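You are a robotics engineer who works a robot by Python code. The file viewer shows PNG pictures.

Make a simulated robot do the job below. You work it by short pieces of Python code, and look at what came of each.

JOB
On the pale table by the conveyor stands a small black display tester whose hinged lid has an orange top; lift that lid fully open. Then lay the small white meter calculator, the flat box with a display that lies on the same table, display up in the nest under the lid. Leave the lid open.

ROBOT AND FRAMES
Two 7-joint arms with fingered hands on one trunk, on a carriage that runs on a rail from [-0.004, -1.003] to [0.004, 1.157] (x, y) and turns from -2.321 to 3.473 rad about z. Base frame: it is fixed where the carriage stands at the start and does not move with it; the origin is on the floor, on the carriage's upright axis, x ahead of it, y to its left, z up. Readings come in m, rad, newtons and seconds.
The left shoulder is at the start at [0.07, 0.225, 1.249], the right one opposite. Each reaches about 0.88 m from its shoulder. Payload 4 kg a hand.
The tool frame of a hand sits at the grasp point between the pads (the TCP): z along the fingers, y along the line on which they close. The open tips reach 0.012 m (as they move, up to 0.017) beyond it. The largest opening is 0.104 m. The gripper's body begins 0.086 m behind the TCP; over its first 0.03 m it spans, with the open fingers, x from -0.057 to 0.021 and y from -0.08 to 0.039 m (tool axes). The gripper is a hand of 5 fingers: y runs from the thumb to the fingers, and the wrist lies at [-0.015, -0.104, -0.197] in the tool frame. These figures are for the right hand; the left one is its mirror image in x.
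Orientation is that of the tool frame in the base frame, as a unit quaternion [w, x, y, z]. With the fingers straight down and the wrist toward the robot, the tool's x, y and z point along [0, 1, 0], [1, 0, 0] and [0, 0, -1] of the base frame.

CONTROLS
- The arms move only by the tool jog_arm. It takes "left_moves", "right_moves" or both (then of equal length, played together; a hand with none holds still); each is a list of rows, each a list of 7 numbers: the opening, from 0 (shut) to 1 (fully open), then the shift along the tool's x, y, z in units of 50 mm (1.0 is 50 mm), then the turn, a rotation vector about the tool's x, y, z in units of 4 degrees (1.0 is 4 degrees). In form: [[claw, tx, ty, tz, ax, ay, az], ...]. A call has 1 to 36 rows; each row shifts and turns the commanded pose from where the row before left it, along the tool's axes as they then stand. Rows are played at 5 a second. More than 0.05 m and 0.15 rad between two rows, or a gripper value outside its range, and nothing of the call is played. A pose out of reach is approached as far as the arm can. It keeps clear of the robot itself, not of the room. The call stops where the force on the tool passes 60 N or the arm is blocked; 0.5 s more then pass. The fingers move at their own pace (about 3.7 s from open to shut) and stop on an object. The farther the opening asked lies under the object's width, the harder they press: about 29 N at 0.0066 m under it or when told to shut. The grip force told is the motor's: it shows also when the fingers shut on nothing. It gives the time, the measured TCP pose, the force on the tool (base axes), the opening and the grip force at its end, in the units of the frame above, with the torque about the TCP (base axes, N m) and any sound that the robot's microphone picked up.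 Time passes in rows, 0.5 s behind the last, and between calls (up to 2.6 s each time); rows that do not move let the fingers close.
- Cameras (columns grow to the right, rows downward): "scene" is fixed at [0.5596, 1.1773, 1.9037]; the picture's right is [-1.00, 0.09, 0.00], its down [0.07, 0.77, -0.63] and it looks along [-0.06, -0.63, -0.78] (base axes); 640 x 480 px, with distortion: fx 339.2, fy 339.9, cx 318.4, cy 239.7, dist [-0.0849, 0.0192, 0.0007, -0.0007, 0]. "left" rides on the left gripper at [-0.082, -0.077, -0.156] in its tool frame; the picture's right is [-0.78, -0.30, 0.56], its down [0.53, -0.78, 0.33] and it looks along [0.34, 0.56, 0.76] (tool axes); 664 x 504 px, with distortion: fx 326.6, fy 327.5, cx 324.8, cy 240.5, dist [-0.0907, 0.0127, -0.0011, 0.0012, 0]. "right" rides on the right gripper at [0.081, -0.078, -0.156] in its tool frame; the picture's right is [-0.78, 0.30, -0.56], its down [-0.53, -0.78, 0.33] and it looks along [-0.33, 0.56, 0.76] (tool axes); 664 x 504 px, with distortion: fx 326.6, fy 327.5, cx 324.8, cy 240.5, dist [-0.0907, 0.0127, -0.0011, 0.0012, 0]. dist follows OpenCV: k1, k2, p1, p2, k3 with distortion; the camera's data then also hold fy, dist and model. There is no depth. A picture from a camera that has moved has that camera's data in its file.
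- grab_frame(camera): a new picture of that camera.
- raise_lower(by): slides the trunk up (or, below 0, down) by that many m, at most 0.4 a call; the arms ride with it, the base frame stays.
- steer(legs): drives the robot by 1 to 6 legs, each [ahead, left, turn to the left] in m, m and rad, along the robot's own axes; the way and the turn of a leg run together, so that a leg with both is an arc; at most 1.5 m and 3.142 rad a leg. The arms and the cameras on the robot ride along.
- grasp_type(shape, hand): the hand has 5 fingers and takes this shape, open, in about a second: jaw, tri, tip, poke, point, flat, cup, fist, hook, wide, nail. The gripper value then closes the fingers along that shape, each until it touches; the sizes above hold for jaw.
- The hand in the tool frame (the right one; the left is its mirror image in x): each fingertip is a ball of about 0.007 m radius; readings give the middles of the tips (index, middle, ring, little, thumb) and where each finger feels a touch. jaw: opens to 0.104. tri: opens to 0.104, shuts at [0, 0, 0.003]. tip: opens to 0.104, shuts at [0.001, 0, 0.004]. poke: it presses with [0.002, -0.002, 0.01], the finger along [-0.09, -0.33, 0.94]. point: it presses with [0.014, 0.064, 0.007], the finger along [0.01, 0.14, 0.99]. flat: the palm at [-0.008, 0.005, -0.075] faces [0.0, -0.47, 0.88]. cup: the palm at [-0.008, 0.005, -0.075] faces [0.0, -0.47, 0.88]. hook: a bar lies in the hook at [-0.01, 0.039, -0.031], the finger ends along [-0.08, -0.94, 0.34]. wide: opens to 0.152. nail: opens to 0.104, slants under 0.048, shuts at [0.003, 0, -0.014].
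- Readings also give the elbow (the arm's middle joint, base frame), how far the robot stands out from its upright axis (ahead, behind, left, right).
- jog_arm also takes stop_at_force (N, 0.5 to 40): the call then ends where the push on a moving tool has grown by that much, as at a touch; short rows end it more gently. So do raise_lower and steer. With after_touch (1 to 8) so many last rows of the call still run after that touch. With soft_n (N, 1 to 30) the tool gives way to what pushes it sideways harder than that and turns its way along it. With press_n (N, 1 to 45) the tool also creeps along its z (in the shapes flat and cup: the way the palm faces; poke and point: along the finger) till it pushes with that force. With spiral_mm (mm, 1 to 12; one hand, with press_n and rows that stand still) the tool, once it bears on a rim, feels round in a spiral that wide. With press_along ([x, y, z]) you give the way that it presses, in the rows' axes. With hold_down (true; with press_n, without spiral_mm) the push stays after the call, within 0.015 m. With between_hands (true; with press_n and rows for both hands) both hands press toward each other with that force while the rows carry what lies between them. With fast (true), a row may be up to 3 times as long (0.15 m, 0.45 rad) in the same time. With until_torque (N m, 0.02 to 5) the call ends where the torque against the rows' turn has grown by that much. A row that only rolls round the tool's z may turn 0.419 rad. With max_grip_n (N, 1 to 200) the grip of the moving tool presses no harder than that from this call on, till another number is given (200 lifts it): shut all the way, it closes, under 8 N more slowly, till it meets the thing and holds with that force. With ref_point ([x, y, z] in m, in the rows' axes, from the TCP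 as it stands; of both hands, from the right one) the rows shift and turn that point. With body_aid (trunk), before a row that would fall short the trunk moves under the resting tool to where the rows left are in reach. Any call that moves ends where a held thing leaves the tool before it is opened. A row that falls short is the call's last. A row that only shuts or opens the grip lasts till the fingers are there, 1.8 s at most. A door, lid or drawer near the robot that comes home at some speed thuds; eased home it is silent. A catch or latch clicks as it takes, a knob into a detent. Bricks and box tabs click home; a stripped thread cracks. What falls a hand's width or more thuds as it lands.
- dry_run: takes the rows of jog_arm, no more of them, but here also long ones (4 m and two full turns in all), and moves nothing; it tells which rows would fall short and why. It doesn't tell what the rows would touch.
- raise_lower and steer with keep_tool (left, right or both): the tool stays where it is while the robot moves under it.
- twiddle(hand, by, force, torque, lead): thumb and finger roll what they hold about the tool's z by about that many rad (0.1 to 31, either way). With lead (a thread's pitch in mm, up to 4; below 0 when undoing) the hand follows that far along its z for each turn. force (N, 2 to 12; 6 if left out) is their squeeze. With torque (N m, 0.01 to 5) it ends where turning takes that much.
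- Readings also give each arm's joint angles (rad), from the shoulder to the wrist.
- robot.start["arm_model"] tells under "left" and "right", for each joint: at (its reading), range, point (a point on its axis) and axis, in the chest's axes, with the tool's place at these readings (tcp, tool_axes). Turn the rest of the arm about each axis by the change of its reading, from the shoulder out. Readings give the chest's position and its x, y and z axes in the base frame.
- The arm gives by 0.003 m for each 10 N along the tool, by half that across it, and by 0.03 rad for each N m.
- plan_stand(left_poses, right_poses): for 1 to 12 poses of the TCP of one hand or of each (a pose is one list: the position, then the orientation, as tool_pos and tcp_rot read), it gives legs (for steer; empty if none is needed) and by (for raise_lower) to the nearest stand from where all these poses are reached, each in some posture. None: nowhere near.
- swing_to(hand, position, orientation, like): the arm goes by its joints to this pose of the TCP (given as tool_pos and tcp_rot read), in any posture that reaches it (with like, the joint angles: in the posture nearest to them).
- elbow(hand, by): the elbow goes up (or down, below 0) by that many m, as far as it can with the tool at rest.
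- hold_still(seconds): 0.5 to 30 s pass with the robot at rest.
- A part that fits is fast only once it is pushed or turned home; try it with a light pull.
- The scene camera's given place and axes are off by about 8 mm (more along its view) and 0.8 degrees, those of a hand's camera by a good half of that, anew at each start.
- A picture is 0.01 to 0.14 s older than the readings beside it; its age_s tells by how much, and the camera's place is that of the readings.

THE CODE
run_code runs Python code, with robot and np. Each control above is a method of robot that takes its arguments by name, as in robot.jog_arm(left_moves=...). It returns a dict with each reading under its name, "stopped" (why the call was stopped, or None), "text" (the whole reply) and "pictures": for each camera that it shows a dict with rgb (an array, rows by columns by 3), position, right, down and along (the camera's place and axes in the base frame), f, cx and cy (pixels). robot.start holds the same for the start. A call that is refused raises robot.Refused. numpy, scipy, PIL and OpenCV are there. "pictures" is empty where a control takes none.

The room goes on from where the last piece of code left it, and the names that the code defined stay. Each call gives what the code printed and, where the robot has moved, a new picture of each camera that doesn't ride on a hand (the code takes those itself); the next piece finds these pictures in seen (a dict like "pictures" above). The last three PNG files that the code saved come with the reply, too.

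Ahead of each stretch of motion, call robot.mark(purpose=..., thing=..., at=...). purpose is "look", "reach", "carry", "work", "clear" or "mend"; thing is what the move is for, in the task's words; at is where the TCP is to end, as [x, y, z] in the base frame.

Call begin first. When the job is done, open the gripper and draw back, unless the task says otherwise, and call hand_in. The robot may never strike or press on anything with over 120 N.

Request:
begin()

```text
The code runs in /workdir/runs/start0.
time: 0.0
left_tool_pos: [0.32, 0.4955, 1.3474]
left_tcp_rot: [0.001, 0.707, 0.708, 0.0]
left_contact_force: [1.0, -0.4, -0.4]
left_torque: [0.03, 0.02, -0.02]
left_gripper_width: 0.1036
left_gripper_force: 0.0
left_shape: jaw
left_fingertips: [[-0.0056, 0.0586, 0.0029], [0.0106, 0.0592, 0.0037], [0.0271, 0.0597, 0.0008], [0.0432, 0.057, -0.0193], [-0.0001, -0.0595, 0.0021]]
left_joint angles: [0.935, 2.072, -0.258, 1.829, 2.049, -1.511, 0.106]
left_elbow: [-0.0491, 0.5268, 1.3591]
right_tool_pos: [0.519, 0.0426, 1.4149]
right_tcp_rot: [0.0, 0.707, 0.708, 0.001]
right_contact_force: [0.3, -0.1, -0.4]
right_torque: [0.0, 0.01, -0.03]
right_gripper_width: 0.1035
right_gripper_force: 0.0
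right_shape: jaw
right_fingertips: [[0.0063, 0.0579, 0.0034], [-0.0108, 0.0591, 0.0039], [-0.0283, 0.0591, 0.0002], [-0.0434, 0.0565, -0.0183], [-0.0003, -0.0586, 0.0022]]
right_joint angles: [2.44, 0.131, -1.663, 1.241, -1.34, 1.585, -2.04]
right_elbow: [0.2917, -0.2471, 1.508]
trunk travel left (down, up): [-0.744, 0.196]
robot x, y, heading: [0.0006, -0.0018, 0.0]
stands out: [0.595, 0.228, 1.378, 1.223]
chest position: [-0.0005, -0.0002, 1.2498]
chest axes: [[1.0, 0.0, 0.0], [0.0, 1.0, 0.0], [0.0, 0.0, 1.0]]
at 0 s; pictures: scene
```

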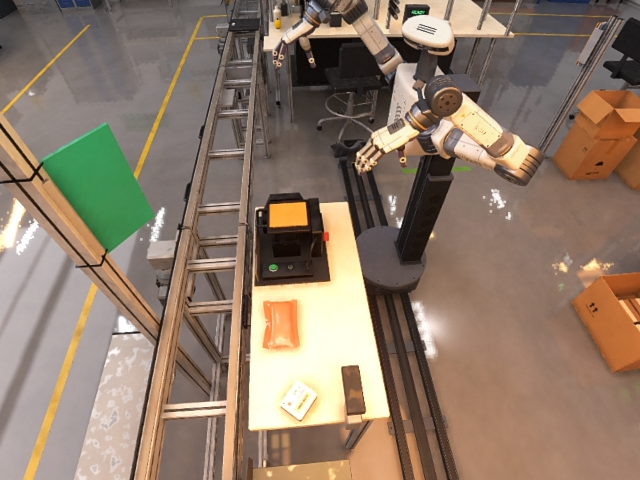

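```python
from PIL import Image
import cv2
print(robot.start.keys())
for k,v in robot.start.items():
    if k not in('pictures','text'): print(k,v)
P={}
for c in ['scene','left','right']:
    r=robot.grab_frame(camera=c)
    P[c]=r['pictures'][c]
    print(c,{k:v for k,v in P[c].items() if k!='rgb'})
Image.fromarray(P['left']['rgb']).save('l.png')
Image.fromarray(P['right']['rgb']).save('r.png')
im=Image.fromarray(P['scene']['rgb']).crop((220,170,420,450)).resize((800,1120),Image.LANCZOS); im.save('s.png')
```

```text
dict_keys(['stopped', 'text', 'time', 'left_tool_pos', 'left_tcp_rot', 'left_contact_force', 'left_torque', 'left_gripper_width', 'left_gripper_force', 'left_shape', 'left_fingertips', 'left_joint angles', 'left_elbow', 'right_tool_pos', 'right_tcp_rot', 'right_contact_force', 'right_torque', 'right_gripper_width', 'right_gripper_force', 'right_shape', 'right_fingertips', 'right_joint angles', 'right_elbow', 'trunk travel left (down, up)', 'robot x, y, heading', 'stands out', 'chest position', 'chest axes', 'pictures', 'arm_model'])
stopped None
time 0.0
left_tool_pos [0.32, 0.4955, 1.3474]
left_tcp_rot [0.001, 0.707, 0.708, 0.0]
left_contact_force [1.0, -0.4, -0.4]
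left_torque [0.03, 0.02, -0.02]
left_gripper_width 0.1036
left_gripper_force 0.0
left_shape jaw
left_fingertips [[-0.0056, 0.0586, 0.0029], [0.0106, 0.0592, 0.0037], [0.0271, 0.0597, 0.0008], [0.0432, 0.057, -0.0193], [-0.0001, -0.0595, 0.0021]]
left_joint angles [0.935, 2.072, -0.258, 1.829, 2.049, -1.511, 0.106]
left_elbow [-0.0491, 0.5268, 1.3591]
right_tool_pos [0.519, 0.0426, 1.4149]
right_tcp_rot [0.0, 0.707, 0.708, 0.001]
right_contact_force [0.3, -0.1, -0.4]
right_torque [0.0, 0.01, -0.03]
right_gripper_width 0.1035
right_gripper_force 0.0
right_shape jaw
right_fingertips [[0.0063, 0.0579, 0.0034], [-0.0108, 0.0591, 0.0039], [-0.0283, 0.0591, 0.0002], [-0.0434, 0.0565, -0.0183], [-0.0003, -0.0586, 0.0022]]
right_joint angles [2.44, 0.131, -1.663, 1.241, -1.34, 1.585, -2.04]
right_elbow [0.2917, -0.2471, 1.508]
trunk travel left (down, up) [-0.744, 0.196]
robot x, y, heading [0.0006, -0.0018, 0.0]
stands out [0.595, 0.228, 1.378, 1.223]
chest position [-0.0005, -0.0002, 1.2498]
chest axes [[1.0, 0.0, 0.0], [0.0, 1.0, 0.0], [0.0, 0.0, 1.0]]
arm_model {'left': {'at': [0.93462, 2.07205, -0.25761, 1.82928, 2.04971, -1.51198, 0.10629], 'range': [[-1.15192, 2.96706], [-0.40143, 2.56563], [-2.56563, 2.56563], [0.03491, 2.51327], [-2.86234, 2.86234], [-2.00713, 2.00713], [-3.00197, 3.00197]], 'point': [[0.07, 0.155, 0.0], [0.07, 0.225, 0.0], [0.0305, 0.3144, 0.0291], [-0.0464, 0.5256, 0.11], [0.0348, 0.5324, 0.1752], [0.2149, 0.5094, 0.295], [0.2481, 0.5094, 0.2511]], 'axis': [[0.0, -1.0, 0.0], [0.5941, 0.0, 0.8044], [0.3866, -0.877, -0.2855], [0.5308, 0.4647, -0.7087], [-0.828, 0.1058, -0.5507], [-0.084, -0.9944, -0.0646], [-0.6021, -0.001, 0.7984]], 'slides': [False, False, False, False, False, False, False], 'tcp': [0.3195, 0.4946, 0.0978], 'tool_axes': [[-0.0007, 1.0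, 0.0008], [1.0, 0.0007, 0.0004], [0.0004, 0.0008, -1.0]]}, 'right': {'at': [2.44067, 0.13055, -1.6633, 1.24006, -1.34024, 1.58441, -2.04064], 'range': [[-1.15192, 2.96706], [-0.40143, 2.56563], [-2.56563, 2.56563], [0.03491, 2.51327], [-2.86234, 2.86234], [-2.00713, 2.00713], [-3.00197, 3.00197]], 'point': [[0.07, -0.155, 0.0], [0.07, -0.225, 0.0], [0.1352, -0.2383, 0.0773], [0.2904, -0.2495, 0.2584], [0.3377, -0.1671, 0.3015], [0.4147, 0.0269, 0.3632], [0.4477, 0.0269, 0.3193]], 'axis': [[0.0, -1.0, 0.0], [0.7643, 0.0, -0.6449], [0.6394, -0.1302, 0.7578], [-0.7533, 0.0917, 0.6513], [0.3535, 0.8915, 0.2834], [-0.7121, 0.4529, -0.5365], [0.6017, 0.0, -0.7987]], 'slides': [False, False, False, False, False, False, False], 'tcp': [0.5191, 0.0419, 0.166], 'tool_axes': [[0.0001, 1.0, 0.0001], [1.0, -0.0001, -0.0001], [-0.0001, 0.0001, -1.0]]}}
scene {'position': array([0.5596, 1.1773, 1.9037]), 'right': array([-0.9956,  0.0935,  0.    ]), 'down': array([ 0.0725,  0.7726, -0.6307]), 'along': array([-0.059 , -0.6279, -0.776 ]), 'f': 339.2, 'cx': 318.4, 'cy': 239.7, 'fy': 339.9, 'dist': array([-0.0849,  0.0192,  0.0007, -0.0007,  0.    ]), 'model': 'radial', 'age_s': 0.101}
left {'position': array([0.2432, 0.4137, 1.5033]), 'right': array([-0.296 , -0.776 , -0.5571]), 'down': array([-0.7776,  0.5345, -0.3313]), 'along': array([ 0.5548,  0.335 , -0.7615]), 'f': 326.6, 'cx': 324.8, 'cy': 240.5, 'fy': 327.5, 'dist': array([-0.0907,  0.0127, -0.0011,  0.0012,  0.    ]), 'model': 'radial', 'age_s': 0.049}
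right {'position': array([0.4406, 0.1233, 1.572 ]), 'right': array([ 0.2976, -0.7766,  0.5552]), 'down': array([-0.7766, -0.5352, -0.3323]), 'along': array([ 0.5552, -0.3323, -0.7624]), 'f': 326.6, 'cx': 324.8, 'cy': 240.5, 'fy': 327.5, 'dist': array([-0.0907,  0.0127, -0.0011,  0.0012,  0.    ]), 'model': 'radial', 'age_s': 0.034}
at 0 s; pictures: l.png, r.png, s.png
```

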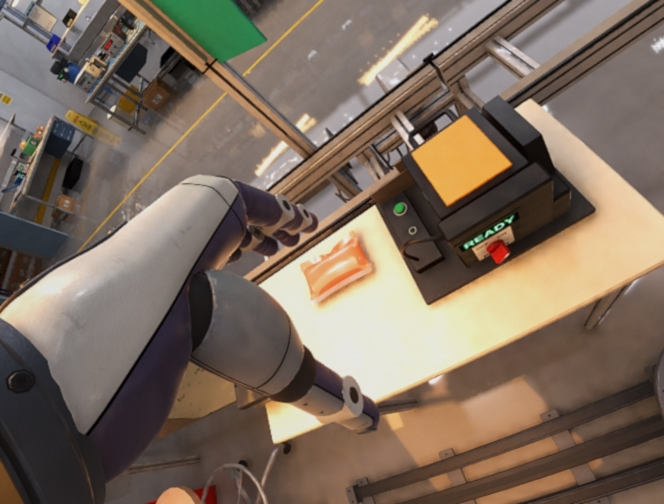

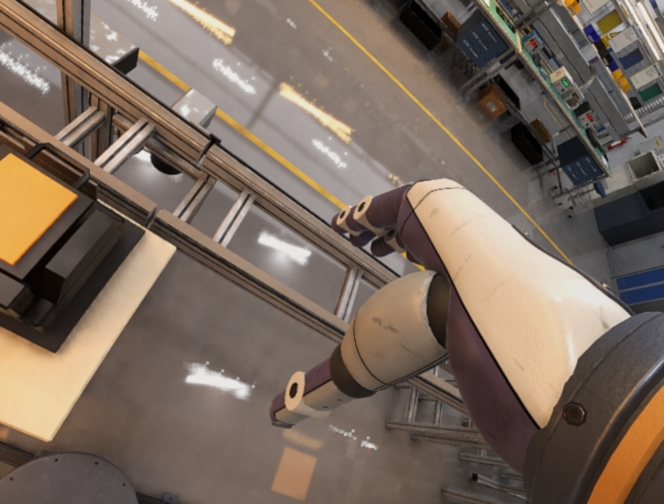

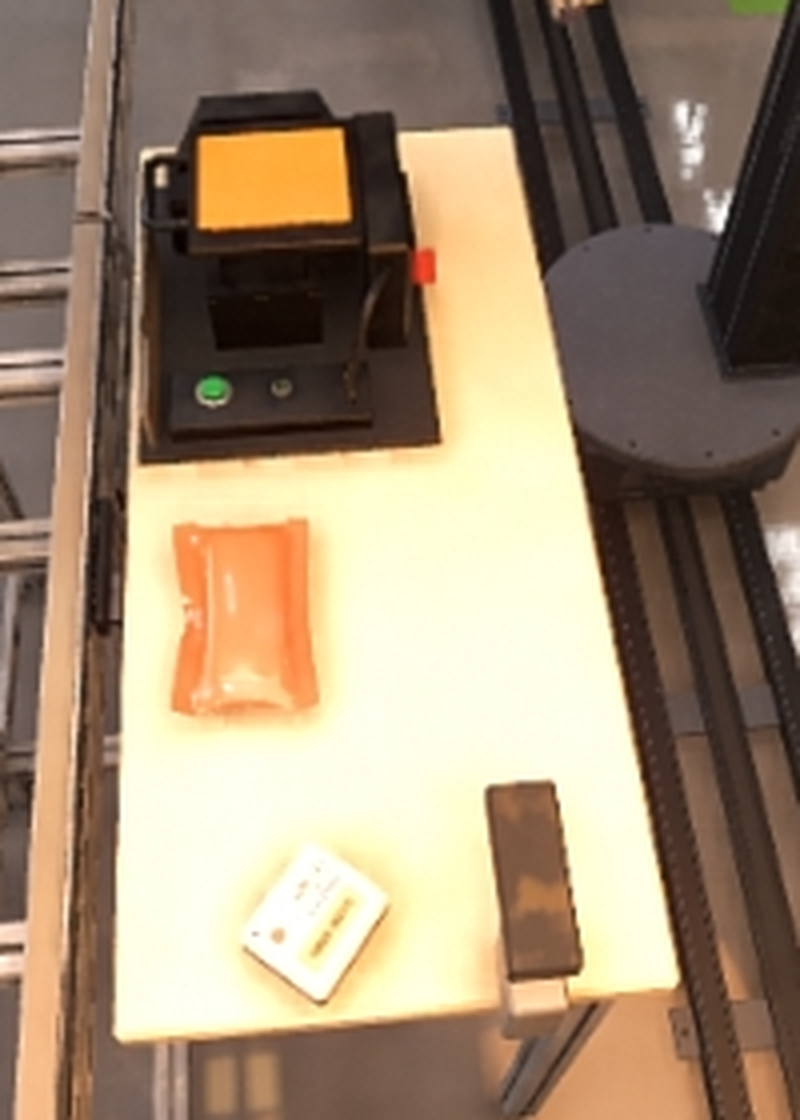

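```python
def crop(p,box,s,name,gamma=1.0,grid=True):
    a=p['rgb'].astype(float)/255
    a=(a**gamma*255).astype(np.uint8)
    x0,y0,x1,y1=box
    im=cv2.resize(a[y0:y1,x0:x1],None,fx=s,fy=s,interpolation=cv2.INTER_CUBIC)
    if grid:
        st=10 if s>=5 else 20
        for x in range((x0//st+1)*st,x1,st):
            X=int((x-x0+0.5)*s); cv2.line(im,(X,0),(X,8),(0,255,255),1)
            if x%(2*st)==0: cv2.putText(im,str(x),(X-12,20),0,0.4,(0,255,255),1)
        for y in range((y0//st+1)*st,y1,st):
            Y=int((y-y0+0.5)*s); cv2.line(im,(0,Y),(8,Y),(0,255,255),1)
            if y%(2*st)==0: cv2.putText(im,str(y),(10,Y+4),0,0.4,(0,255,255),1)
    Image.fromarray(im).save(name)
crop(P['left'],(360,70,620,320),4,'a.png',0.55)
crop(P['right'],(0,110,200,370),4,'b.png',0.55)
crop(P['scene'],(240,180,345,295),9,'c.png',0.55)
```

```text
at 0 s; pictures: a.png, b.png, c.png
```

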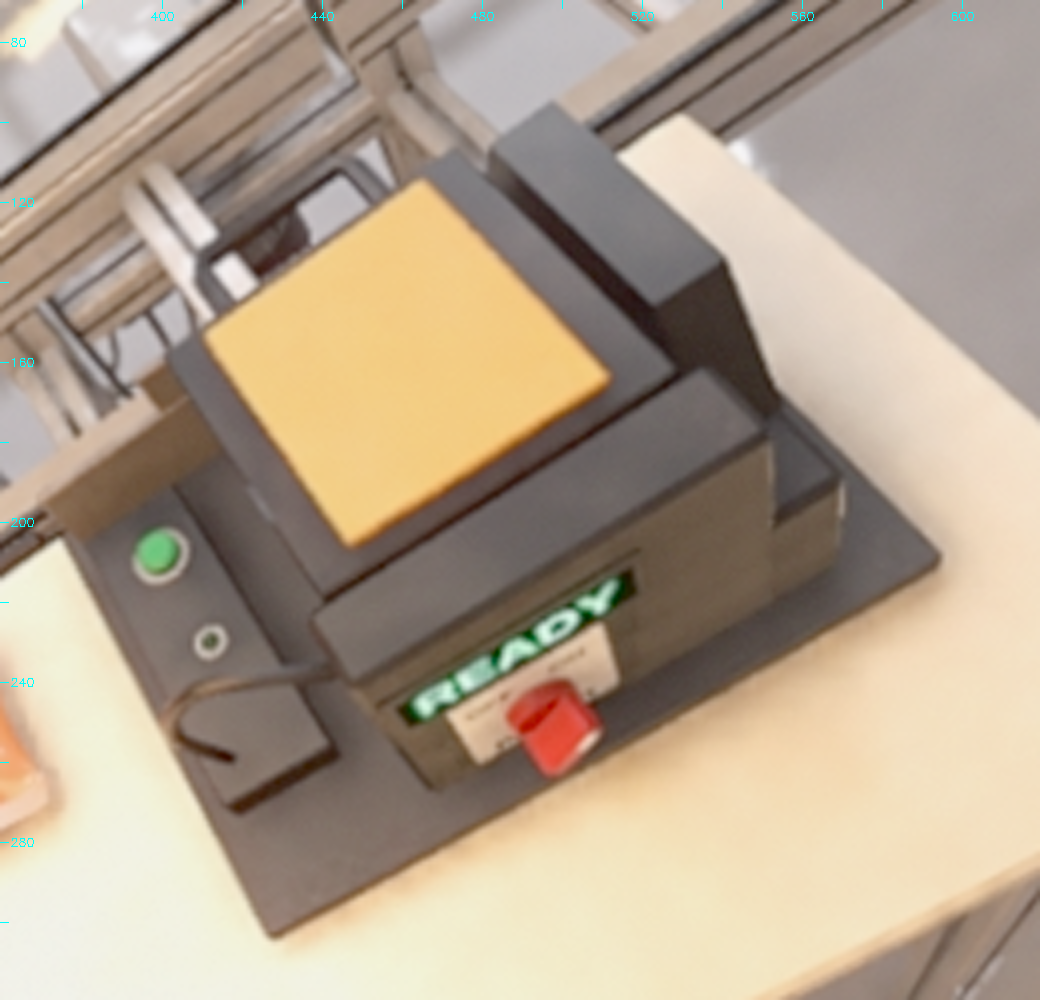

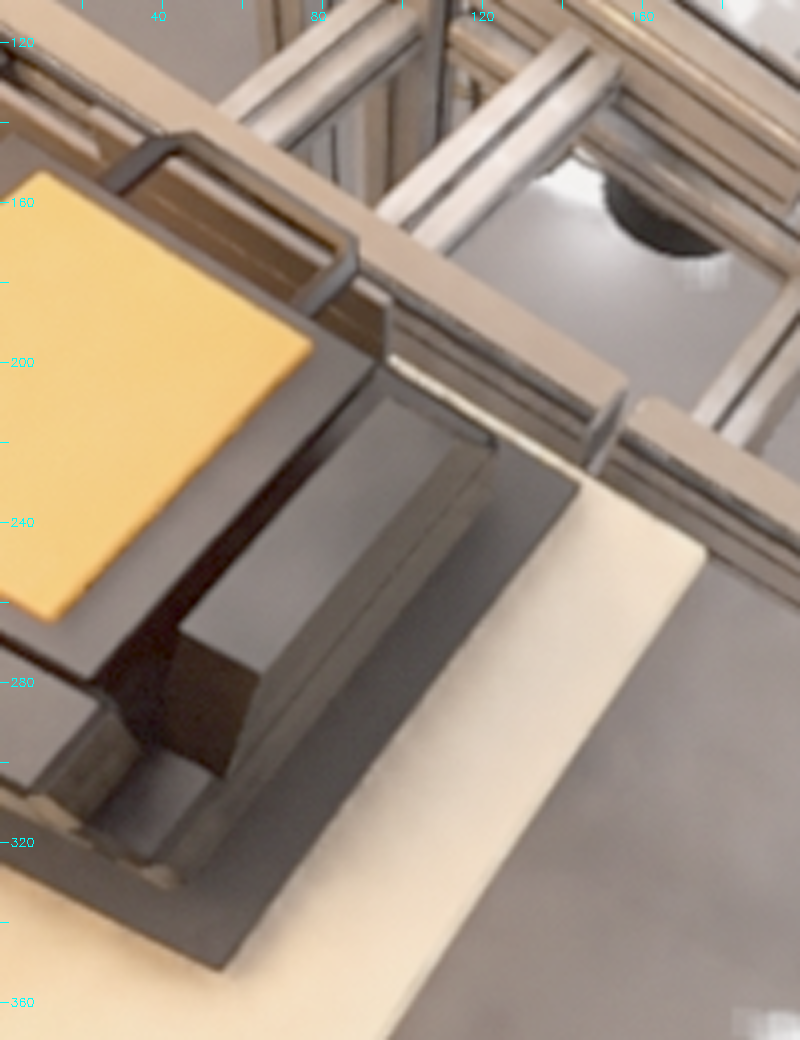

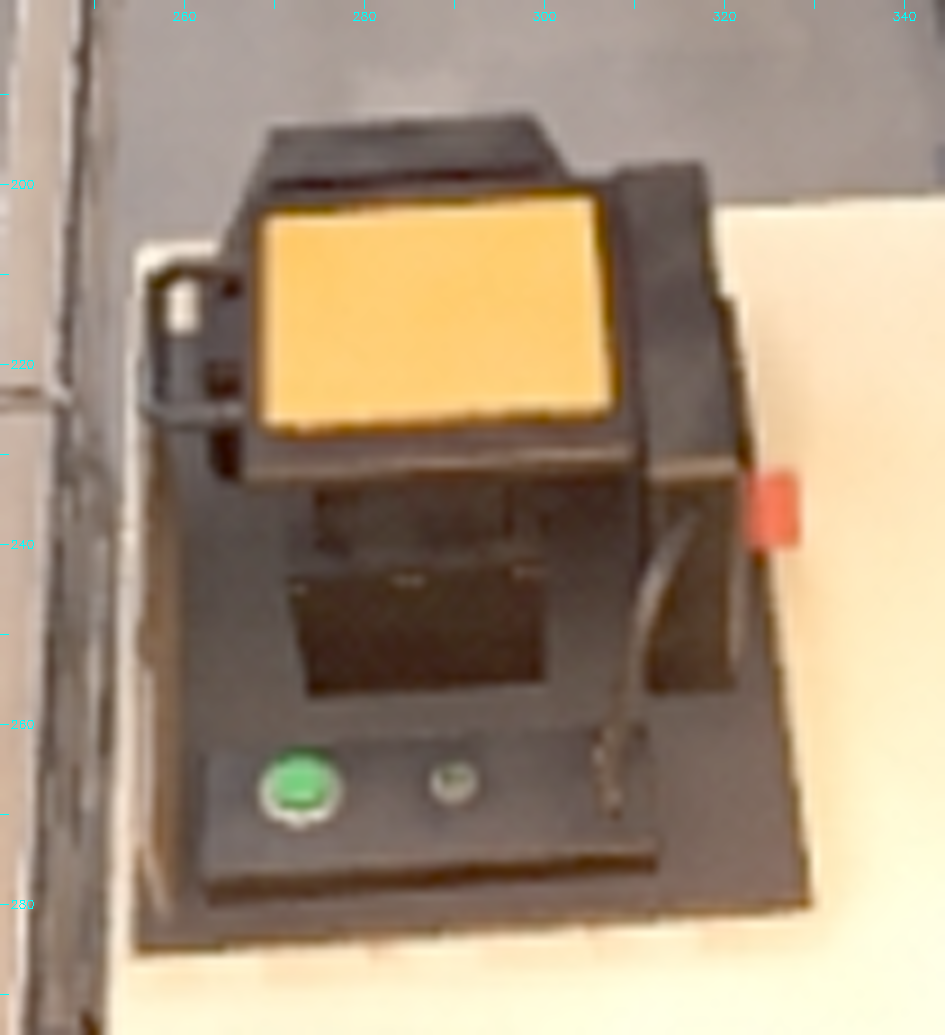

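```python
from scipy.spatial.transform import Rotation as Rot
from scipy.optimize import least_squares
np.set_printoptions(precision=4,suppress=True,linewidth=150)
def K(p): return np.array([[p['f'],0,p['cx']],[0,p['fy'],p['cy']],[0,0,1]])
def RC(p):
    R=np.array([p['right'],p['down'],p['along']]).T
    u,_,v=np.linalg.svd(R); return u@v
def ray(p,uv):
    n=cv2.undistortPointsIter(np.array([[uv]],float),K(p),np.array(p['dist'],float),None,None,(3,100,1e-9))[0,0]
    d=RC(p)@np.array([n[0],n[1],1]); return np.array(p['position'],float),d/np.linalg.norm(d)
def proj(p,X):
    X=np.atleast_2d(np.array(X,float)); c=(X-p['position'])@RC(p)
    return cv2.projectPoints(c,np.zeros(3),np.zeros(3),K(p),np.array(p['dist'],float))[0][:,0]
def tri(obs):
    A=np.zeros((3,3));b=np.zeros(3);rs=[ray(p,uv) for p,uv in obs]
    for o,d in rs:
        M=np.eye(3)-np.outer(d,d);A+=M;b+=M@o
    X=np.linalg.solve(A,b)
    return X,np.array([np.linalg.norm(np.cross(X-o,d)) for o,d in rs])
def onz(p,uv,z):
    o,d=ray(p,uv); return o+d*(z-o[2])/d[2]
def cu(x0,y0,s): return lambda X,Y:(x0+X/s-.5,y0+Y/s-.5)
cl=cu(360,70,4);cr=cu(0,110,4);cs=cu(240,180,9)
L,R_,S=P['left'],P['right'],P['scene']
F={'o++':[(L,cl(204,337)),(R_,cr(44,169)),(S,cs(263,428))],
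'o+-':[(L,cl(424,177)),(R_,cr(313,344)),(S,cs(263,213))],
'o--':[(L,cl(612,378)),(R_,cr(52,622)),(S,cs(595,196))],
'o-+':[(L,cl(349,547)),(S,cs(613,408))],
'lid+-':[(L,cl(457,150)),(R_,cr(378,365))],
'lid--':[(L,cl(677,372)),(R_,cr(90,680))],
'lid++':[(L,cl(165,355)),(S,cs(245,463))],
'lid-+':[(L,cl(328,597)),(S,cs(636,445))],
'h+':[(L,cl(203,260)),(R_,cr(183,140)),(S,cs(155,405))],
'h-':[(L,cl(347,162)),(R_,cr(352,250)),(S,cs(157,277))],
'green':[(L,cl(157,550)),(S,cs(300,783))],
'base-+':[(L,cl(273,937)),(S,cs(812,908))],
'base--':[(L,cl(940,558)),(R_,cr(222,968))],
'table+-':[(L,cl(683,113)),(R_,cr(706,550)),(S,cs(138,245))],
'side+-':[(L,cl(553,102)),(R_,cr(495,443)),(S,cs(272,130))],
'side--':[(L,cl(724,258)),(R_,cr(262,675)),(S,cs(530,116))],
'side-+':[(L,cl(655,305)),(R_,cr(182,627))],
'hous--':[(L,cl(768,432)),(R_,cr(27,792)),(S,cs(702,162))],
'hous-+':[(L,cl(352,685)),(S,cs(738,462))],
'hous++':[(L,cl(314,617)),(S,cs(647,466))],
'table--':[(R_,(50,441)),(S,(347.5,201.5))],
'table-+':[(L,(273,443)),(S,(389,416))],
}
for k,o in F.items(): print(k,*tri(o))
```

```text
o++ [0.6485 0.4043 1.0276] [0.0066 0.0046 0.0105]
o+- [0.6467 0.2925 1.0306] [0.0063 0.0064 0.0121]
o-- [0.5143 0.2934 1.0314] [0.0062 0.0043 0.0098]
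o-+ [0.5186 0.4025 1.0242] [0.0071 0.0071]
lid+- [0.6501 0.275  1.0203] [0.0012 0.0012]
lid-- [0.5001 0.2761 1.024 ] [0.0016 0.0016]
lid++ [0.6585 0.4193 1.0235] [0.0092 0.0092]
lid-+ [0.5094 0.419  1.0192] [0.009 0.009]
h+ [0.6913 0.3838 1.0215] [0.0061 0.0046 0.0104]
h- [0.6922 0.3098 1.0171] [0.0064 0.0057 0.0105]
green [0.6505 0.4825 0.9035] [0.0087 0.0087]
base-+ [0.449  0.5323 0.863 ] [0.0098 0.0098]
base-- [0.4398 0.2065 0.8698] [0.0025 0.0025]
table+- [0.7253 0.1317 0.8565] [0.0074 0.0067 0.0132]
side+- [0.6515 0.2256 1.014 ] [0.007  0.0008 0.007 ]
side-- [0.5359 0.2333 1.0213] [0.0054 0.0067 0.0115]
side-+ [0.5294 0.265  1.0233] [0.0015 0.0015]
hous-- [0.467  0.2667 1.0224] [0.0063 0.0055 0.0107]
hous-+ [0.4714 0.4298 1.0186] [0.0087 0.0087]
hous++ [0.506  0.428  1.0172] [0.0089 0.0089]
table-- [0.3282 0.1376 0.8677] [0.0068 0.0068]
table-+ [0.3292 0.9958 0.8618] [0.012 0.012]
at 0 s; pictures: none, as the robot has not moved
```

```python
def corr(p,x):
    q=dict(p); R=RC(p); R2=R@Rot.from_rotvec(x[3:6]).as_matrix()
    q['position']=np.array(p['position'])+R@x[:3]; q['right'],q['down'],q['along']=R2.T
    return q
for c in P: P[c]['name']=c
SIG={'scene':[.006,.006,.012]+[np.radians(.6)]*3,'left':[.003,.003,.005]+[np.radians(.35)]*3,'right':[.003,.003,.005]+[np.radians(.35)]*3}
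def BA(F,extra=None,px=0.6):
    names=list(F); X0=np.array([tri(F[k])[0] for k in names])
    cams=['scene','left','right']
    def res(x):
        C={c:x[6*i:6*i+6] for i,c in enumerate(cams)}
        X=x[18:].reshape(-1,3); r=[]
        cache={}
        for k,Xk in zip(names,X):
            for p,uv in F[k]:
                if id(p) not in cache: cache[id(p)]=corr(p,C[p['name']])
                r+=list((proj(cache[id(p)],Xk)[0]-uv)/px)
        for c in cams: r+=list(C[c]/SIG[c])
        if extra: r+=list(extra(dict(zip(names,X))))
        return np.array(r)
    s=least_squares(res,np.r_[np.zeros(18),X0.ravel()],loss='soft_l1',f_scale=2)
    return {c:s.x[6*i:6*i+6] for i,c in enumerate(cams)},dict(zip(names,s.x[18:].reshape(-1,3))),s
F['side+-']=[(L,cl(553,102)),(S,cs(272,130))]
def ex(X):
    z=[X[k][2] for k in['o++','o+-','o--','o-+']]; t=[X[k][2] for k in ['table+-','table--','table-+']]
    return list((z-np.mean(z))/.001)+list((t-np.mean(t))/.002)
C,X,s=BA(F,ex)
print(C,s.cost)
for k in X: print(k,X[k])
Sc=corr(S,C['scene']);Lc=corr(L,C['left']);Rc=corr(R_,C['right'])
crop(S,(265,355,385,445),9,'a.png',2.0)
crop(S,(250,215,330,285),12,'b.png',0.45)
```

```text
{'scene': array([ 0.0041,  0.0003,  0.0012, -0.0009,  0.01  , -0.0043]), 'left': array([ 0.0003,  0.0001,  0.0028,  0.0073, -0.0017,  0.0012]), 'right': array([ 0.0009, -0.0007, -0.001 , -0.0014, -0.0007, -0.0019])} 10.955626847426714
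o++ [0.6414 0.4043 1.0326]
o+- [0.6394 0.2941 1.0337]
o-- [0.5094 0.2951 1.0335]
o-+ [0.5101 0.406  1.0333]
lid+- [0.6487 0.2745 1.0249]
lid-- [0.5001 0.276  1.0276]
lid++ [0.6472 0.4226 1.0307]
lid-+ [0.5005 0.4227 1.0273]
h+ [0.6845 0.3841 1.0249]
h- [0.684  0.3109 1.0227]
green [0.6407 0.4845 0.9124]
base-+ [0.4425 0.5344 0.8712]
base-- [0.4404 0.2068 0.8743]
table+- [0.7158 0.1352 0.864 ]
side+- [0.6381 0.2354 1.0266]
side-- [0.5293 0.2356 1.0257]
side-+ [0.5292 0.2649 1.0269]
hous-- [0.4613 0.2685 1.027 ]
hous-+ [0.4634 0.4332 1.0267]
hous++ [0.4974 0.4314 1.0252]
table-- [0.3189 0.1373 0.8641]
table-+ [0.3255 0.996  0.8649]
at 0 s; pictures: a.png, b.png
```

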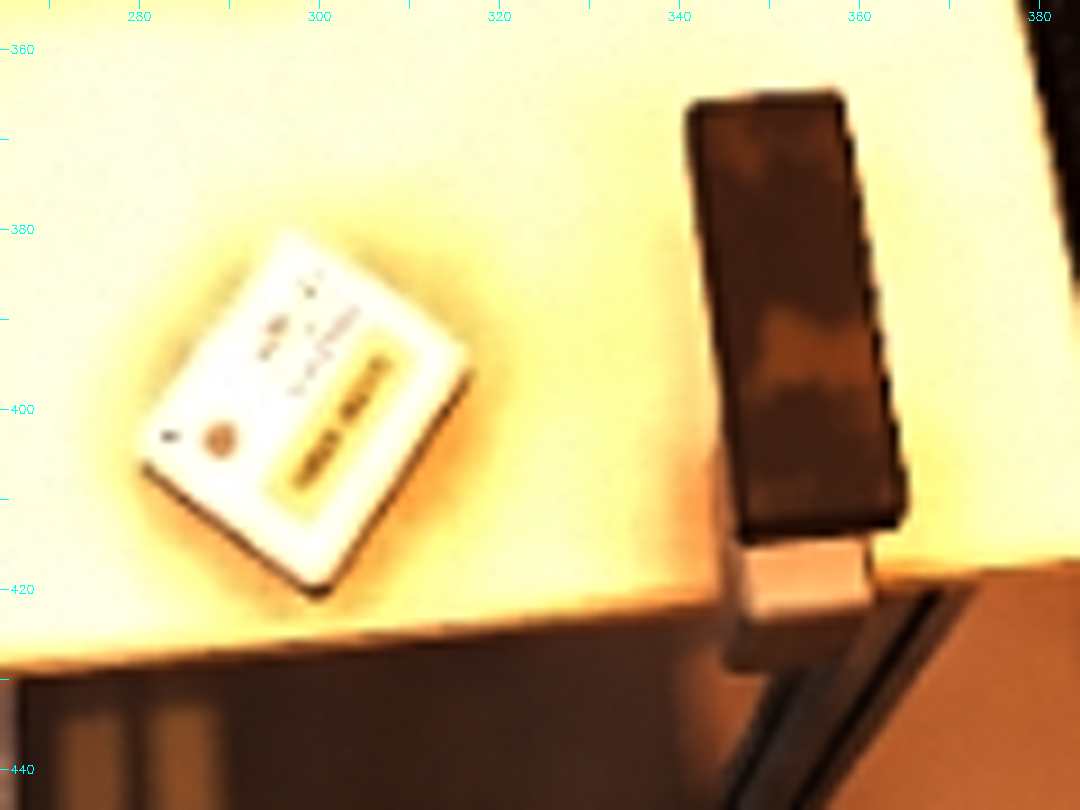

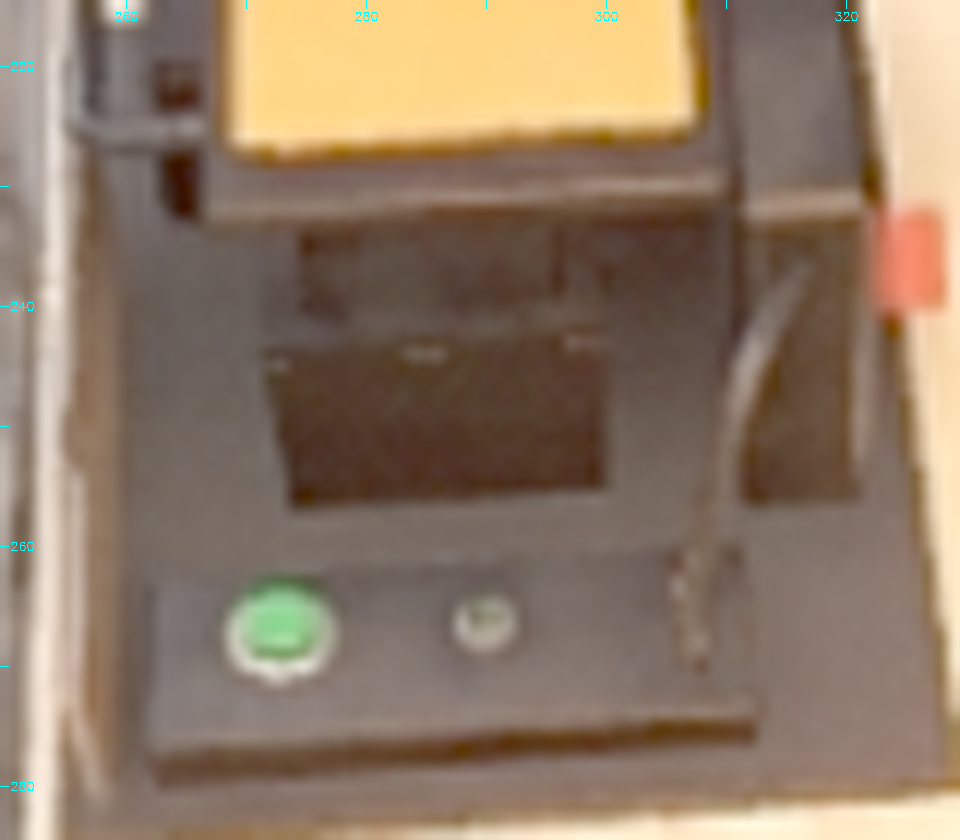

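```python
c1=cu(265,355,9);c2=cu(250,215,12)
for z in (0.88,0.89):
    M=np.array([onz(Sc,c1(*u),z) for u in [(288,226),(474,358),(319,594),(133,452)]]);print(M,M.mean(0),np.linalg.norm(M-np.roll(M,1,0),axis=1))
print('nest base',onz(Sc,c2(291,508),.873),onz(Sc,c2(607,490),.873))
def ony(p,uv,y):
    o,d=ray(p,uv); return o+d*(y-o[1])/d[1]
def onx(p,uv,x):
    o,d=ray(p,uv); return o+d*(x-o[0])/d[0]
yy=onz(Sc,c2(291,508),.873)[1]
print('nest top',ony(Sc,c2(265,350),yy),ony(Sc,c2(607,330),yy))
print('front wall',[onz(Lc,cl(*u),.873) for u in [(72,540),(225,455)]],[onx(Lc,cl(*u),.70) for u in [(45,505),(190,400),(135,380)]])
print('wall R',[onx(Rc,cr(*u),.70) for u in [(388,303),(388,362),(95,108)]])
print('conv rail',tri([(Lc,(437,62)),(Rc,(216,139))]), )
print('dark box',[onz(Sc,c1(*u),.93) for u in [(688,100),(840,90),(908,520),(738,535)]])
print('cable',tri([(Lc,cl(170,722)),(Sc,cs(628,660))]),tri([(Lc,cl(232,757)),(Sc,cs(614,810))]))
print('lid bottom',ony(Sc,c2(450,222),.4226),ony(Sc,c2(450,195),.4226))
```

```text
[[0.5797 0.8726 0.88  ]
 [0.5231 0.9196 0.88  ]
 [0.5769 0.9848 0.88  ]
 [0.6323 0.9383 0.88  ]] [0.578  0.9288 0.88  ] [0.0841 0.0735 0.0845 0.0723]
[[0.5795 0.8756 0.89  ]
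 [0.5234 0.9221 0.89  ]
 [0.5767 0.9867 0.89  ]
 [0.6315 0.9406 0.89  ]] [0.5778 0.9313 0.89  ] [0.0833 0.0728 0.0837 0.0716]
nest base [0.6391 0.4143 0.873 ] [0.5402 0.416  0.873 ]
nest top [0.6395 0.4143 0.9525] [0.5376 0.4143 0.9508]
front wall [array([0.7076, 0.5289, 0.873 ]), array([0.6952, 0.4292, 0.873 ])] [array([0.7   , 0.5234, 0.9248]), array([0.7   , 0.4271, 0.9263]), array([0.7   , 0.4434, 0.9663])]
wall R [array([0.7   , 0.3067, 0.9605]), array([0.7   , 0.3066, 0.8997]), array([0.7   , 0.4432, 0.9688])]
conv rail (array([1.0343, 0.204 , 0.8357]), array([0.0119, 0.0119]))
dark box [array([0.4494, 0.86  , 0.93  ]), array([0.4006, 0.8616, 0.93  ]), array([0.4013, 0.991 , 0.93  ]), array([0.452 , 0.9899, 0.93  ])]
cable (array([0.5084, 0.5045, 0.9996]), array([0.0033, 0.0033])) (array([0.5184, 0.5045, 0.9066]), array([0.0009, 0.0009]))
lid bottom [0.581  0.4226 1.0151] [0.5802 0.4226 1.0268]
at 0 s; pictures: none, as the robot has not moved
```

```python
AM=robot.start['arm_model']
def fk(side,q):
    m=AM[side]; R=np.eye(3); t=np.zeros(3); pts=[]
    for i in range(7):
        p=np.array(m['point'][i]); a=np.array(m['axis'][i]); a=a/np.linalg.norm(a)
        pts.append(R@p+t)
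        Ri=Rot.from_rotvec(a*(q[i]-m['at'][i])).as_matrix()
        t=t+R@(p-Ri@p); R=R@Ri
    return R@np.array(m['tcp'])+t, R@np.array(m['tool_axes']).T, np.array(pts)
def ik(side,p,R,q0,chest=(0,0,1.25),head=0):
    Rh=Rot.from_euler('z',head).as_matrix()
    pl=Rh.T@(np.array(p)-chest); Rl=Rh.T@R; rg=np.array(AM[side]['range'])
    def res(q):
        a,b,_=fk(side,q); return np.r_[(a-pl)*10,Rot.from_matrix(b.T@Rl).as_rotvec()*3,(q-q0)*.02]
    s=least_squares(res,np.clip(q0,rg[:,0]+.06,rg[:,1]-.06),bounds=(rg[:,0]+.05,rg[:,1]-.05))
    return s.x,np.linalg.norm(s.fun[:6]),fk(side,s.x)[2]@Rh.T+chest
def q2R(q): return Rot.from_quat([q[1],q[2],q[3],q[0]]).as_matrix()
def R2q(R): q=Rot.from_matrix(R).as_quat(); return [float(q[3]),float(q[0]),float(q[1]),float(q[2])]
R0=np.array([[0,1,0],[1,0,0],[0,0,-1.]]).T
def Ry(d): return Rot.from_euler('y',d,degrees=True).as_matrix()
def Rz(d): return Rot.from_euler('z',d,degrees=True).as_matrix()
def Rx(d): return Rot.from_euler('x',d,degrees=True).as_matrix()
def rows_of(p,R,poses):
    rows=[]
    for (p2,R2,c) in poses:
        rows.append([float(c)]+list(map(float,R.T@(p2-p)/.05))+list(map(float,np.degrees(Rot.from_matrix(R.T@R2).as_rotvec())/4)))
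        p,R=p2,R2
    return rows
ST=dict(robot.start)
def cur(side): return np.array(ST[side+'_tool_pos']),q2R(ST[side+'_tcp_rot'])
H=np.array([0.50,0.348,1.022]); B=np.array([0.684,0.348,1.02])
for tilt in (0,15,25):
    p,R=cur('left'); Rg=Ry(tilt)@R0
    poses=[(B-Rg[:,2]*.08,Rg,.25),(B,Rg,.25)]+[(H+Ry(-a)@(B-H),Ry(-a)@Rg,0) for a in range(10,121,10)]
    print(tilt,Rg[:,2],robot.dry_run(left_moves=rows_of(p,R,poses))['text'])
    q=np.array(ST['left_joint angles'])
    for a,b,c in poses[::2]+poses[-1:]:
        q,e,pts=ik('left',a,b,q); print(q.round(2),round(e,3),pts[3],pts[5])
crop(S,(345,80,470,185),8,'a.png',.8)
crop(L,(450,200,535,275),12,'b.png',1)
```

```text
0 [ 0.  0. -1.] left hand would fall short: row 13, 14 (row 13: joint 1, 6 at its end (1 is at the shoulder); short by 0.004 m and 0.017 rad; another posture of the arm reaches the last pose; with body_aid the robot looks for a place from which the rows are in reach)
left fingertips at the last pose, as now bent (base frame): [[0.383, 0.341, 1.234], [0.383, 0.358, 1.235], [0.379, 0.375, 1.234], [0.364, 0.39, 1.222], [0.44, 0.347, 1.132]]
[ 1.23  0.84 -0.87  1.4   1.   -1.36  0.4 ] 0.0 [0.2991 0.4679 1.1826] [0.5795 0.3631 1.2972]
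[ 1.03  0.94 -0.85  1.57  0.86 -1.1   0.53] 0.0 [0.2601 0.4902 1.1522] [0.5444 0.3631 1.2281]
[ 0.85  1.1  -0.72  1.87  0.59 -0.89  0.78] 0.0 [0.2043 0.5225 1.1528] [0.4713 0.3631 1.2309]
[ 0.42  1.18 -0.36  2.11  0.12 -0.72  1.11] 0.0 [0.1427 0.5368 1.1338] [0.4016 0.3631 1.2085]
[-0.04  0.84  0.13  2.26 -0.26 -0.47  1.07] 0.0 [0.0798 0.479  1.0233] [0.3437 0.3631 1.1636]
[-0.17  0.33  0.36  2.29 -0.41  0.05  0.89] 0.0 [0.0335 0.3415 0.932 ] [0.3047 0.3631 1.1016]
[-0.2   0.    0.49  2.18 -0.29  0.64  0.7 ] 0.0 [0.0198 0.2346 0.9133] [0.2893 0.3631 1.03  ]
[-0.19 -0.08  0.53  2.09 -0.22  0.92  0.64] 0.0 [0.0227 0.2072 0.9132] [0.2911 0.3631 0.9932]
15 [-0.2588  0.     -0.9659] every row is in reach
left fingertips at the last pose, as now bent (base frame): [[0.397, 0.341, 1.239], [0.398, 0.358, 1.24], [0.394, 0.375, 1.24], [0.376, 0.39, 1.233], [0.426, 0.347, 1.126]]
[ 1.44  0.64 -1.02  0.96  1.11 -1.51  0.22] 0.001 [0.352  0.4141 1.2227] [0.6547 0.3631 1.3148]
[ 1.23  0.83 -0.98  1.34  1.05 -1.31  0.4 ] 0.0 [0.3008 0.4657 1.1808] [0.5947 0.3631 1.2576]
[ 1.12  1.05 -0.89  1.72  0.89 -1.11  0.61] 0.0 [0.2404 0.512  1.1822] [0.5084 0.3631 1.2758]
[ 0.94  1.28 -0.8   2.05  0.57 -0.86  0.96] 0.0 [0.1673 0.5469 1.1958] [0.4211 0.3631 1.2634]
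[ 0.79  1.55 -0.89  2.3  -0.19 -0.75  1.7 ] 0.001 [0.095  0.5646 1.2431] [0.3433 0.363  1.2219]
[ 0.68  1.68 -1.12  2.42 -0.99 -1.08  2.26] 0.0 [0.0638 0.5648 1.2718] [0.2844 0.363  1.1563]
[ 0.52  1.62 -1.29  2.36 -1.52 -1.53  2.39] 0.0 [0.076  0.5655 1.2504] [0.2515 0.363  1.0744]
[ 0.46  1.53 -1.35  2.28 -1.73 -1.73  2.39] 0.0 [0.0879 0.5641 1.2235] [0.2461 0.363  1.0305]
25 [-0.4226  0.     -0.9063] every row is in reach
left fingertips at the last pose, as now bent (base frame): [[0.407, 0.341, 1.24], [0.408, 0.358, 1.241], [0.404, 0.375, 1.242], [0.385, 0.39, 1.238], [0.416, 0.347, 1.124]]
[ 1.58  0.39 -1.12  0.41  1.16 -1.55 -0.02] 0.003 [0.3908 0.3388 1.2632] [0.7061 0.363  1.3154]
[ 1.35  0.74 -1.07  1.13  1.15 -1.44  0.31] 0.0 [0.3285 0.4412 1.2007] [0.6317 0.3631 1.2696]
[ 1.26  0.98 -0.98  1.59  1.04 -1.26  0.52] 0.0 [0.2665 0.4986 1.1992] [0.5391 0.3631 1.2997]
[ 1.13  1.23 -0.91  1.97  0.82 -1.01  0.79] 0.0 [0.1902 0.5408 1.2075] [0.4418 0.3631 1.2963]
[ 1.01  1.53 -0.96  2.28  0.27 -0.76  1.35] 0.0 [0.1023 0.564  1.2431] [0.3515 0.3631 1.2599]
[ 0.96  1.74 -1.25  2.46 -0.67 -0.88  2.1 ] 0.013 [0.0429 0.5635 1.2764] [0.2801 0.364  1.1944]
[ 0.78  1.73 -1.5   2.46 -1.37 -1.36  2.39] 0.015 [0.0474 0.564  1.2747] [0.2343 0.364  1.1077]
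[ 0.7   1.65 -1.6   2.39 -1.61 -1.61  2.39] 0.0 [0.0657 0.5656 1.2542] [0.2223 0.363  1.0612]
at 0 s; pictures: scene, a.png, b.png
```

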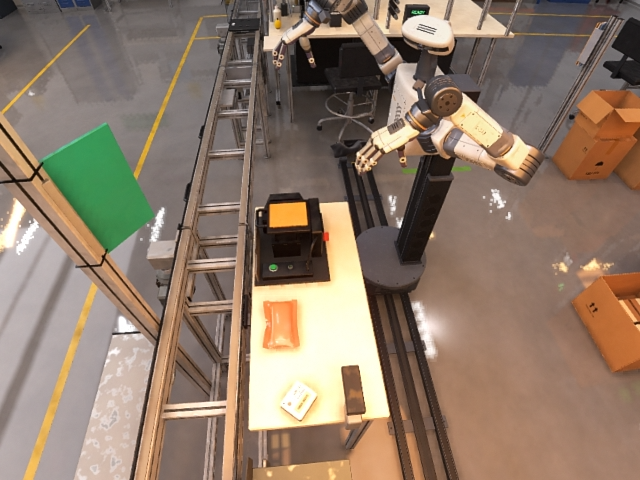

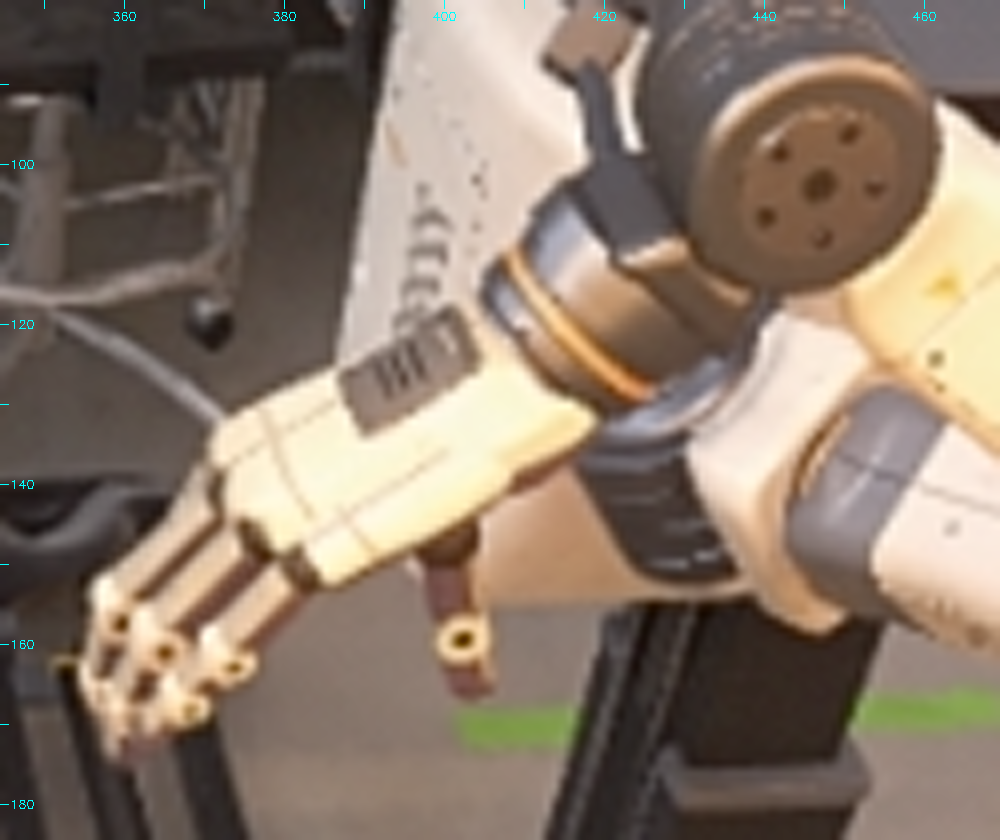

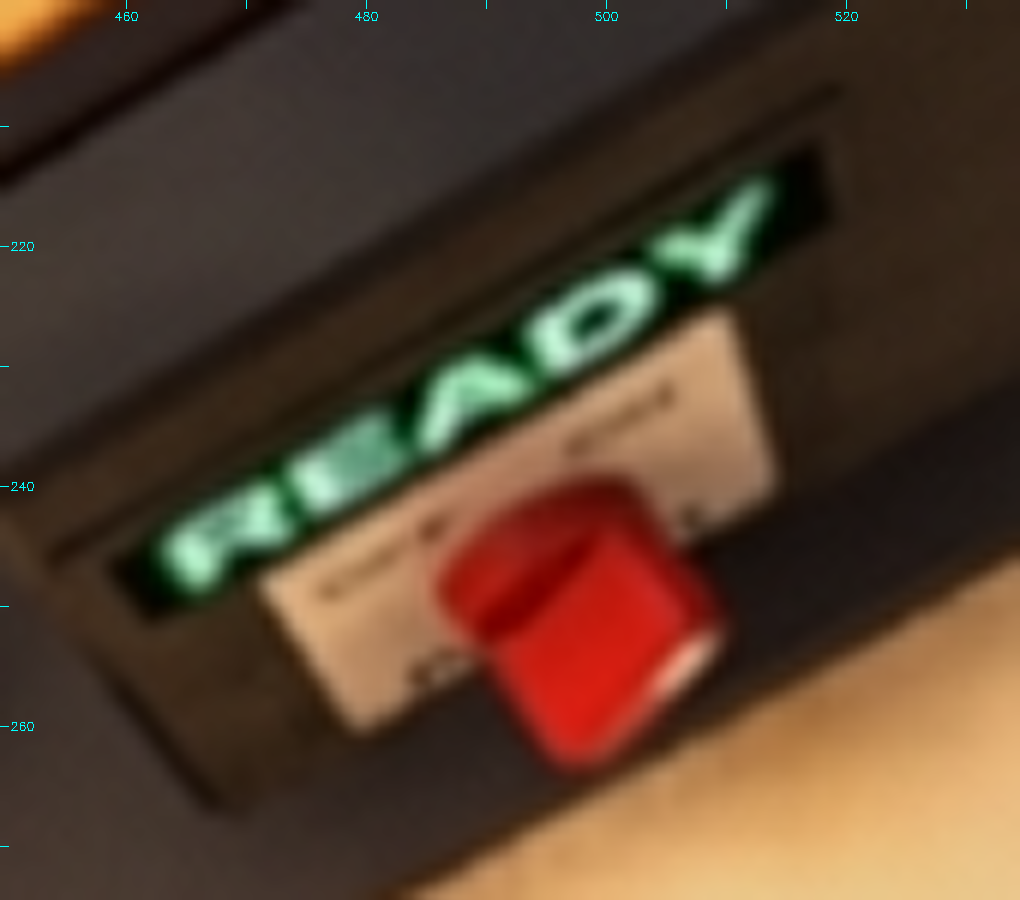

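```python
from scipy.spatial.transform import Slerp
def show(r,side='left'):
    ST.update({k:v for k,v in r.items() if k not in('pictures',)})
    print('stopped:',r['stopped'],'t',r.get('time'))
    for k in r:
        if k.startswith(side) or k not in robot.start or k in('robot x, y, heading','chest position'): print(' ',k,r[k])
def bez(pts,t):
    pts=[np.array(p,float) for p in pts]
    while len(pts)>1: pts=[a*(1-t)+b*t for a,b in zip(pts[:-1],pts[1:])]
    return pts[0]
def path(p,R,ctrl,R2,c,n,rr=(0,1)):
    sl=Slerp([0,1],Rot.from_matrix([R,R2])); pts=[p]+list(ctrl)
    T=np.linspace(0,1,200); Q=np.array([bez(pts,t) for t in T]); s=np.r_[0,np.cumsum(np.linalg.norm(np.diff(Q,axis=0),axis=1)+1e-9)]
    out=[]
    for i in range(1,n+1):
        u=i/n; u=u*u*(3-2*u); t=np.interp(u*s[-1],s,T)
        out.append((bez(pts,t),sl(np.clip((u-rr[0])/(rr[1]-rr[0]),0,1)).as_matrix(),c))
    return out
def snap(c,n=1):
    ps=[robot.grab_frame(camera=c)['pictures'][c] for _ in range(n)]
    p=ps[-1]; p['rgb']=np.mean([q['rgb'] for q in ps],0).round().astype(np.uint8); p['name']=c; return p
Rg=Ry(15)@R0
G=np.array([0.684,0.344,1.02]); pre=G-Rg[:,2]*.065
p,R=cur('left')
rows=rows_of(p,R,path(p,R,[pre-Rg[:,2]*.13+[-.04,0,0],pre],Rg,.27,22))
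robot.mark(purpose='reach',thing='handle of the tester lid',at=list(map(float,G)))
r=robot.jog_arm(left_moves=rows); show(r); print(pre)
L1=snap('left',3); S1=snap('scene',3)
crop(L1,(0,0,664,504),2,'a.png',.7)
crop(L1,(260,140,460,320),5,'b.png',.55)
```

```text
stopped: None t 4.8
  left_tool_pos [0.7004, 0.3429, 1.0823]
  left_tcp_rot [-0.093, 0.701, 0.702, -0.09]
  left_contact_force [0.4, 0.5, -0.6]
  left_torque [0.01, -0.03, 0.0]
  left_gripper_width 0.0274
  left_gripper_force 0.1
  left_shape jaw
  left_fingertips [[-0.0064, 0.0212, 0.0036], [0.0114, 0.0211, 0.0038], [0.0269, 0.0204, -0.0003], [0.0433, 0.0247, -0.0119], [-0.0001, -0.0227, 0.0031]]
  left_joint angles [-1.114, 2.562, 0.723, 1.011, 2.129, -0.951, 0.222]
  left_elbow [0.3387, 0.3992, 1.3624]
  left joints allow a turn about the tool's z of [0.175, -0.349]
  robot x, y, heading [0.0006, -0.0018, 0.0]
  chest position [-0.0006, -0.0004, 1.2496]
[0.7008 0.344  1.0828]
at 5 s; pictures: scene, a.png, b.png
```

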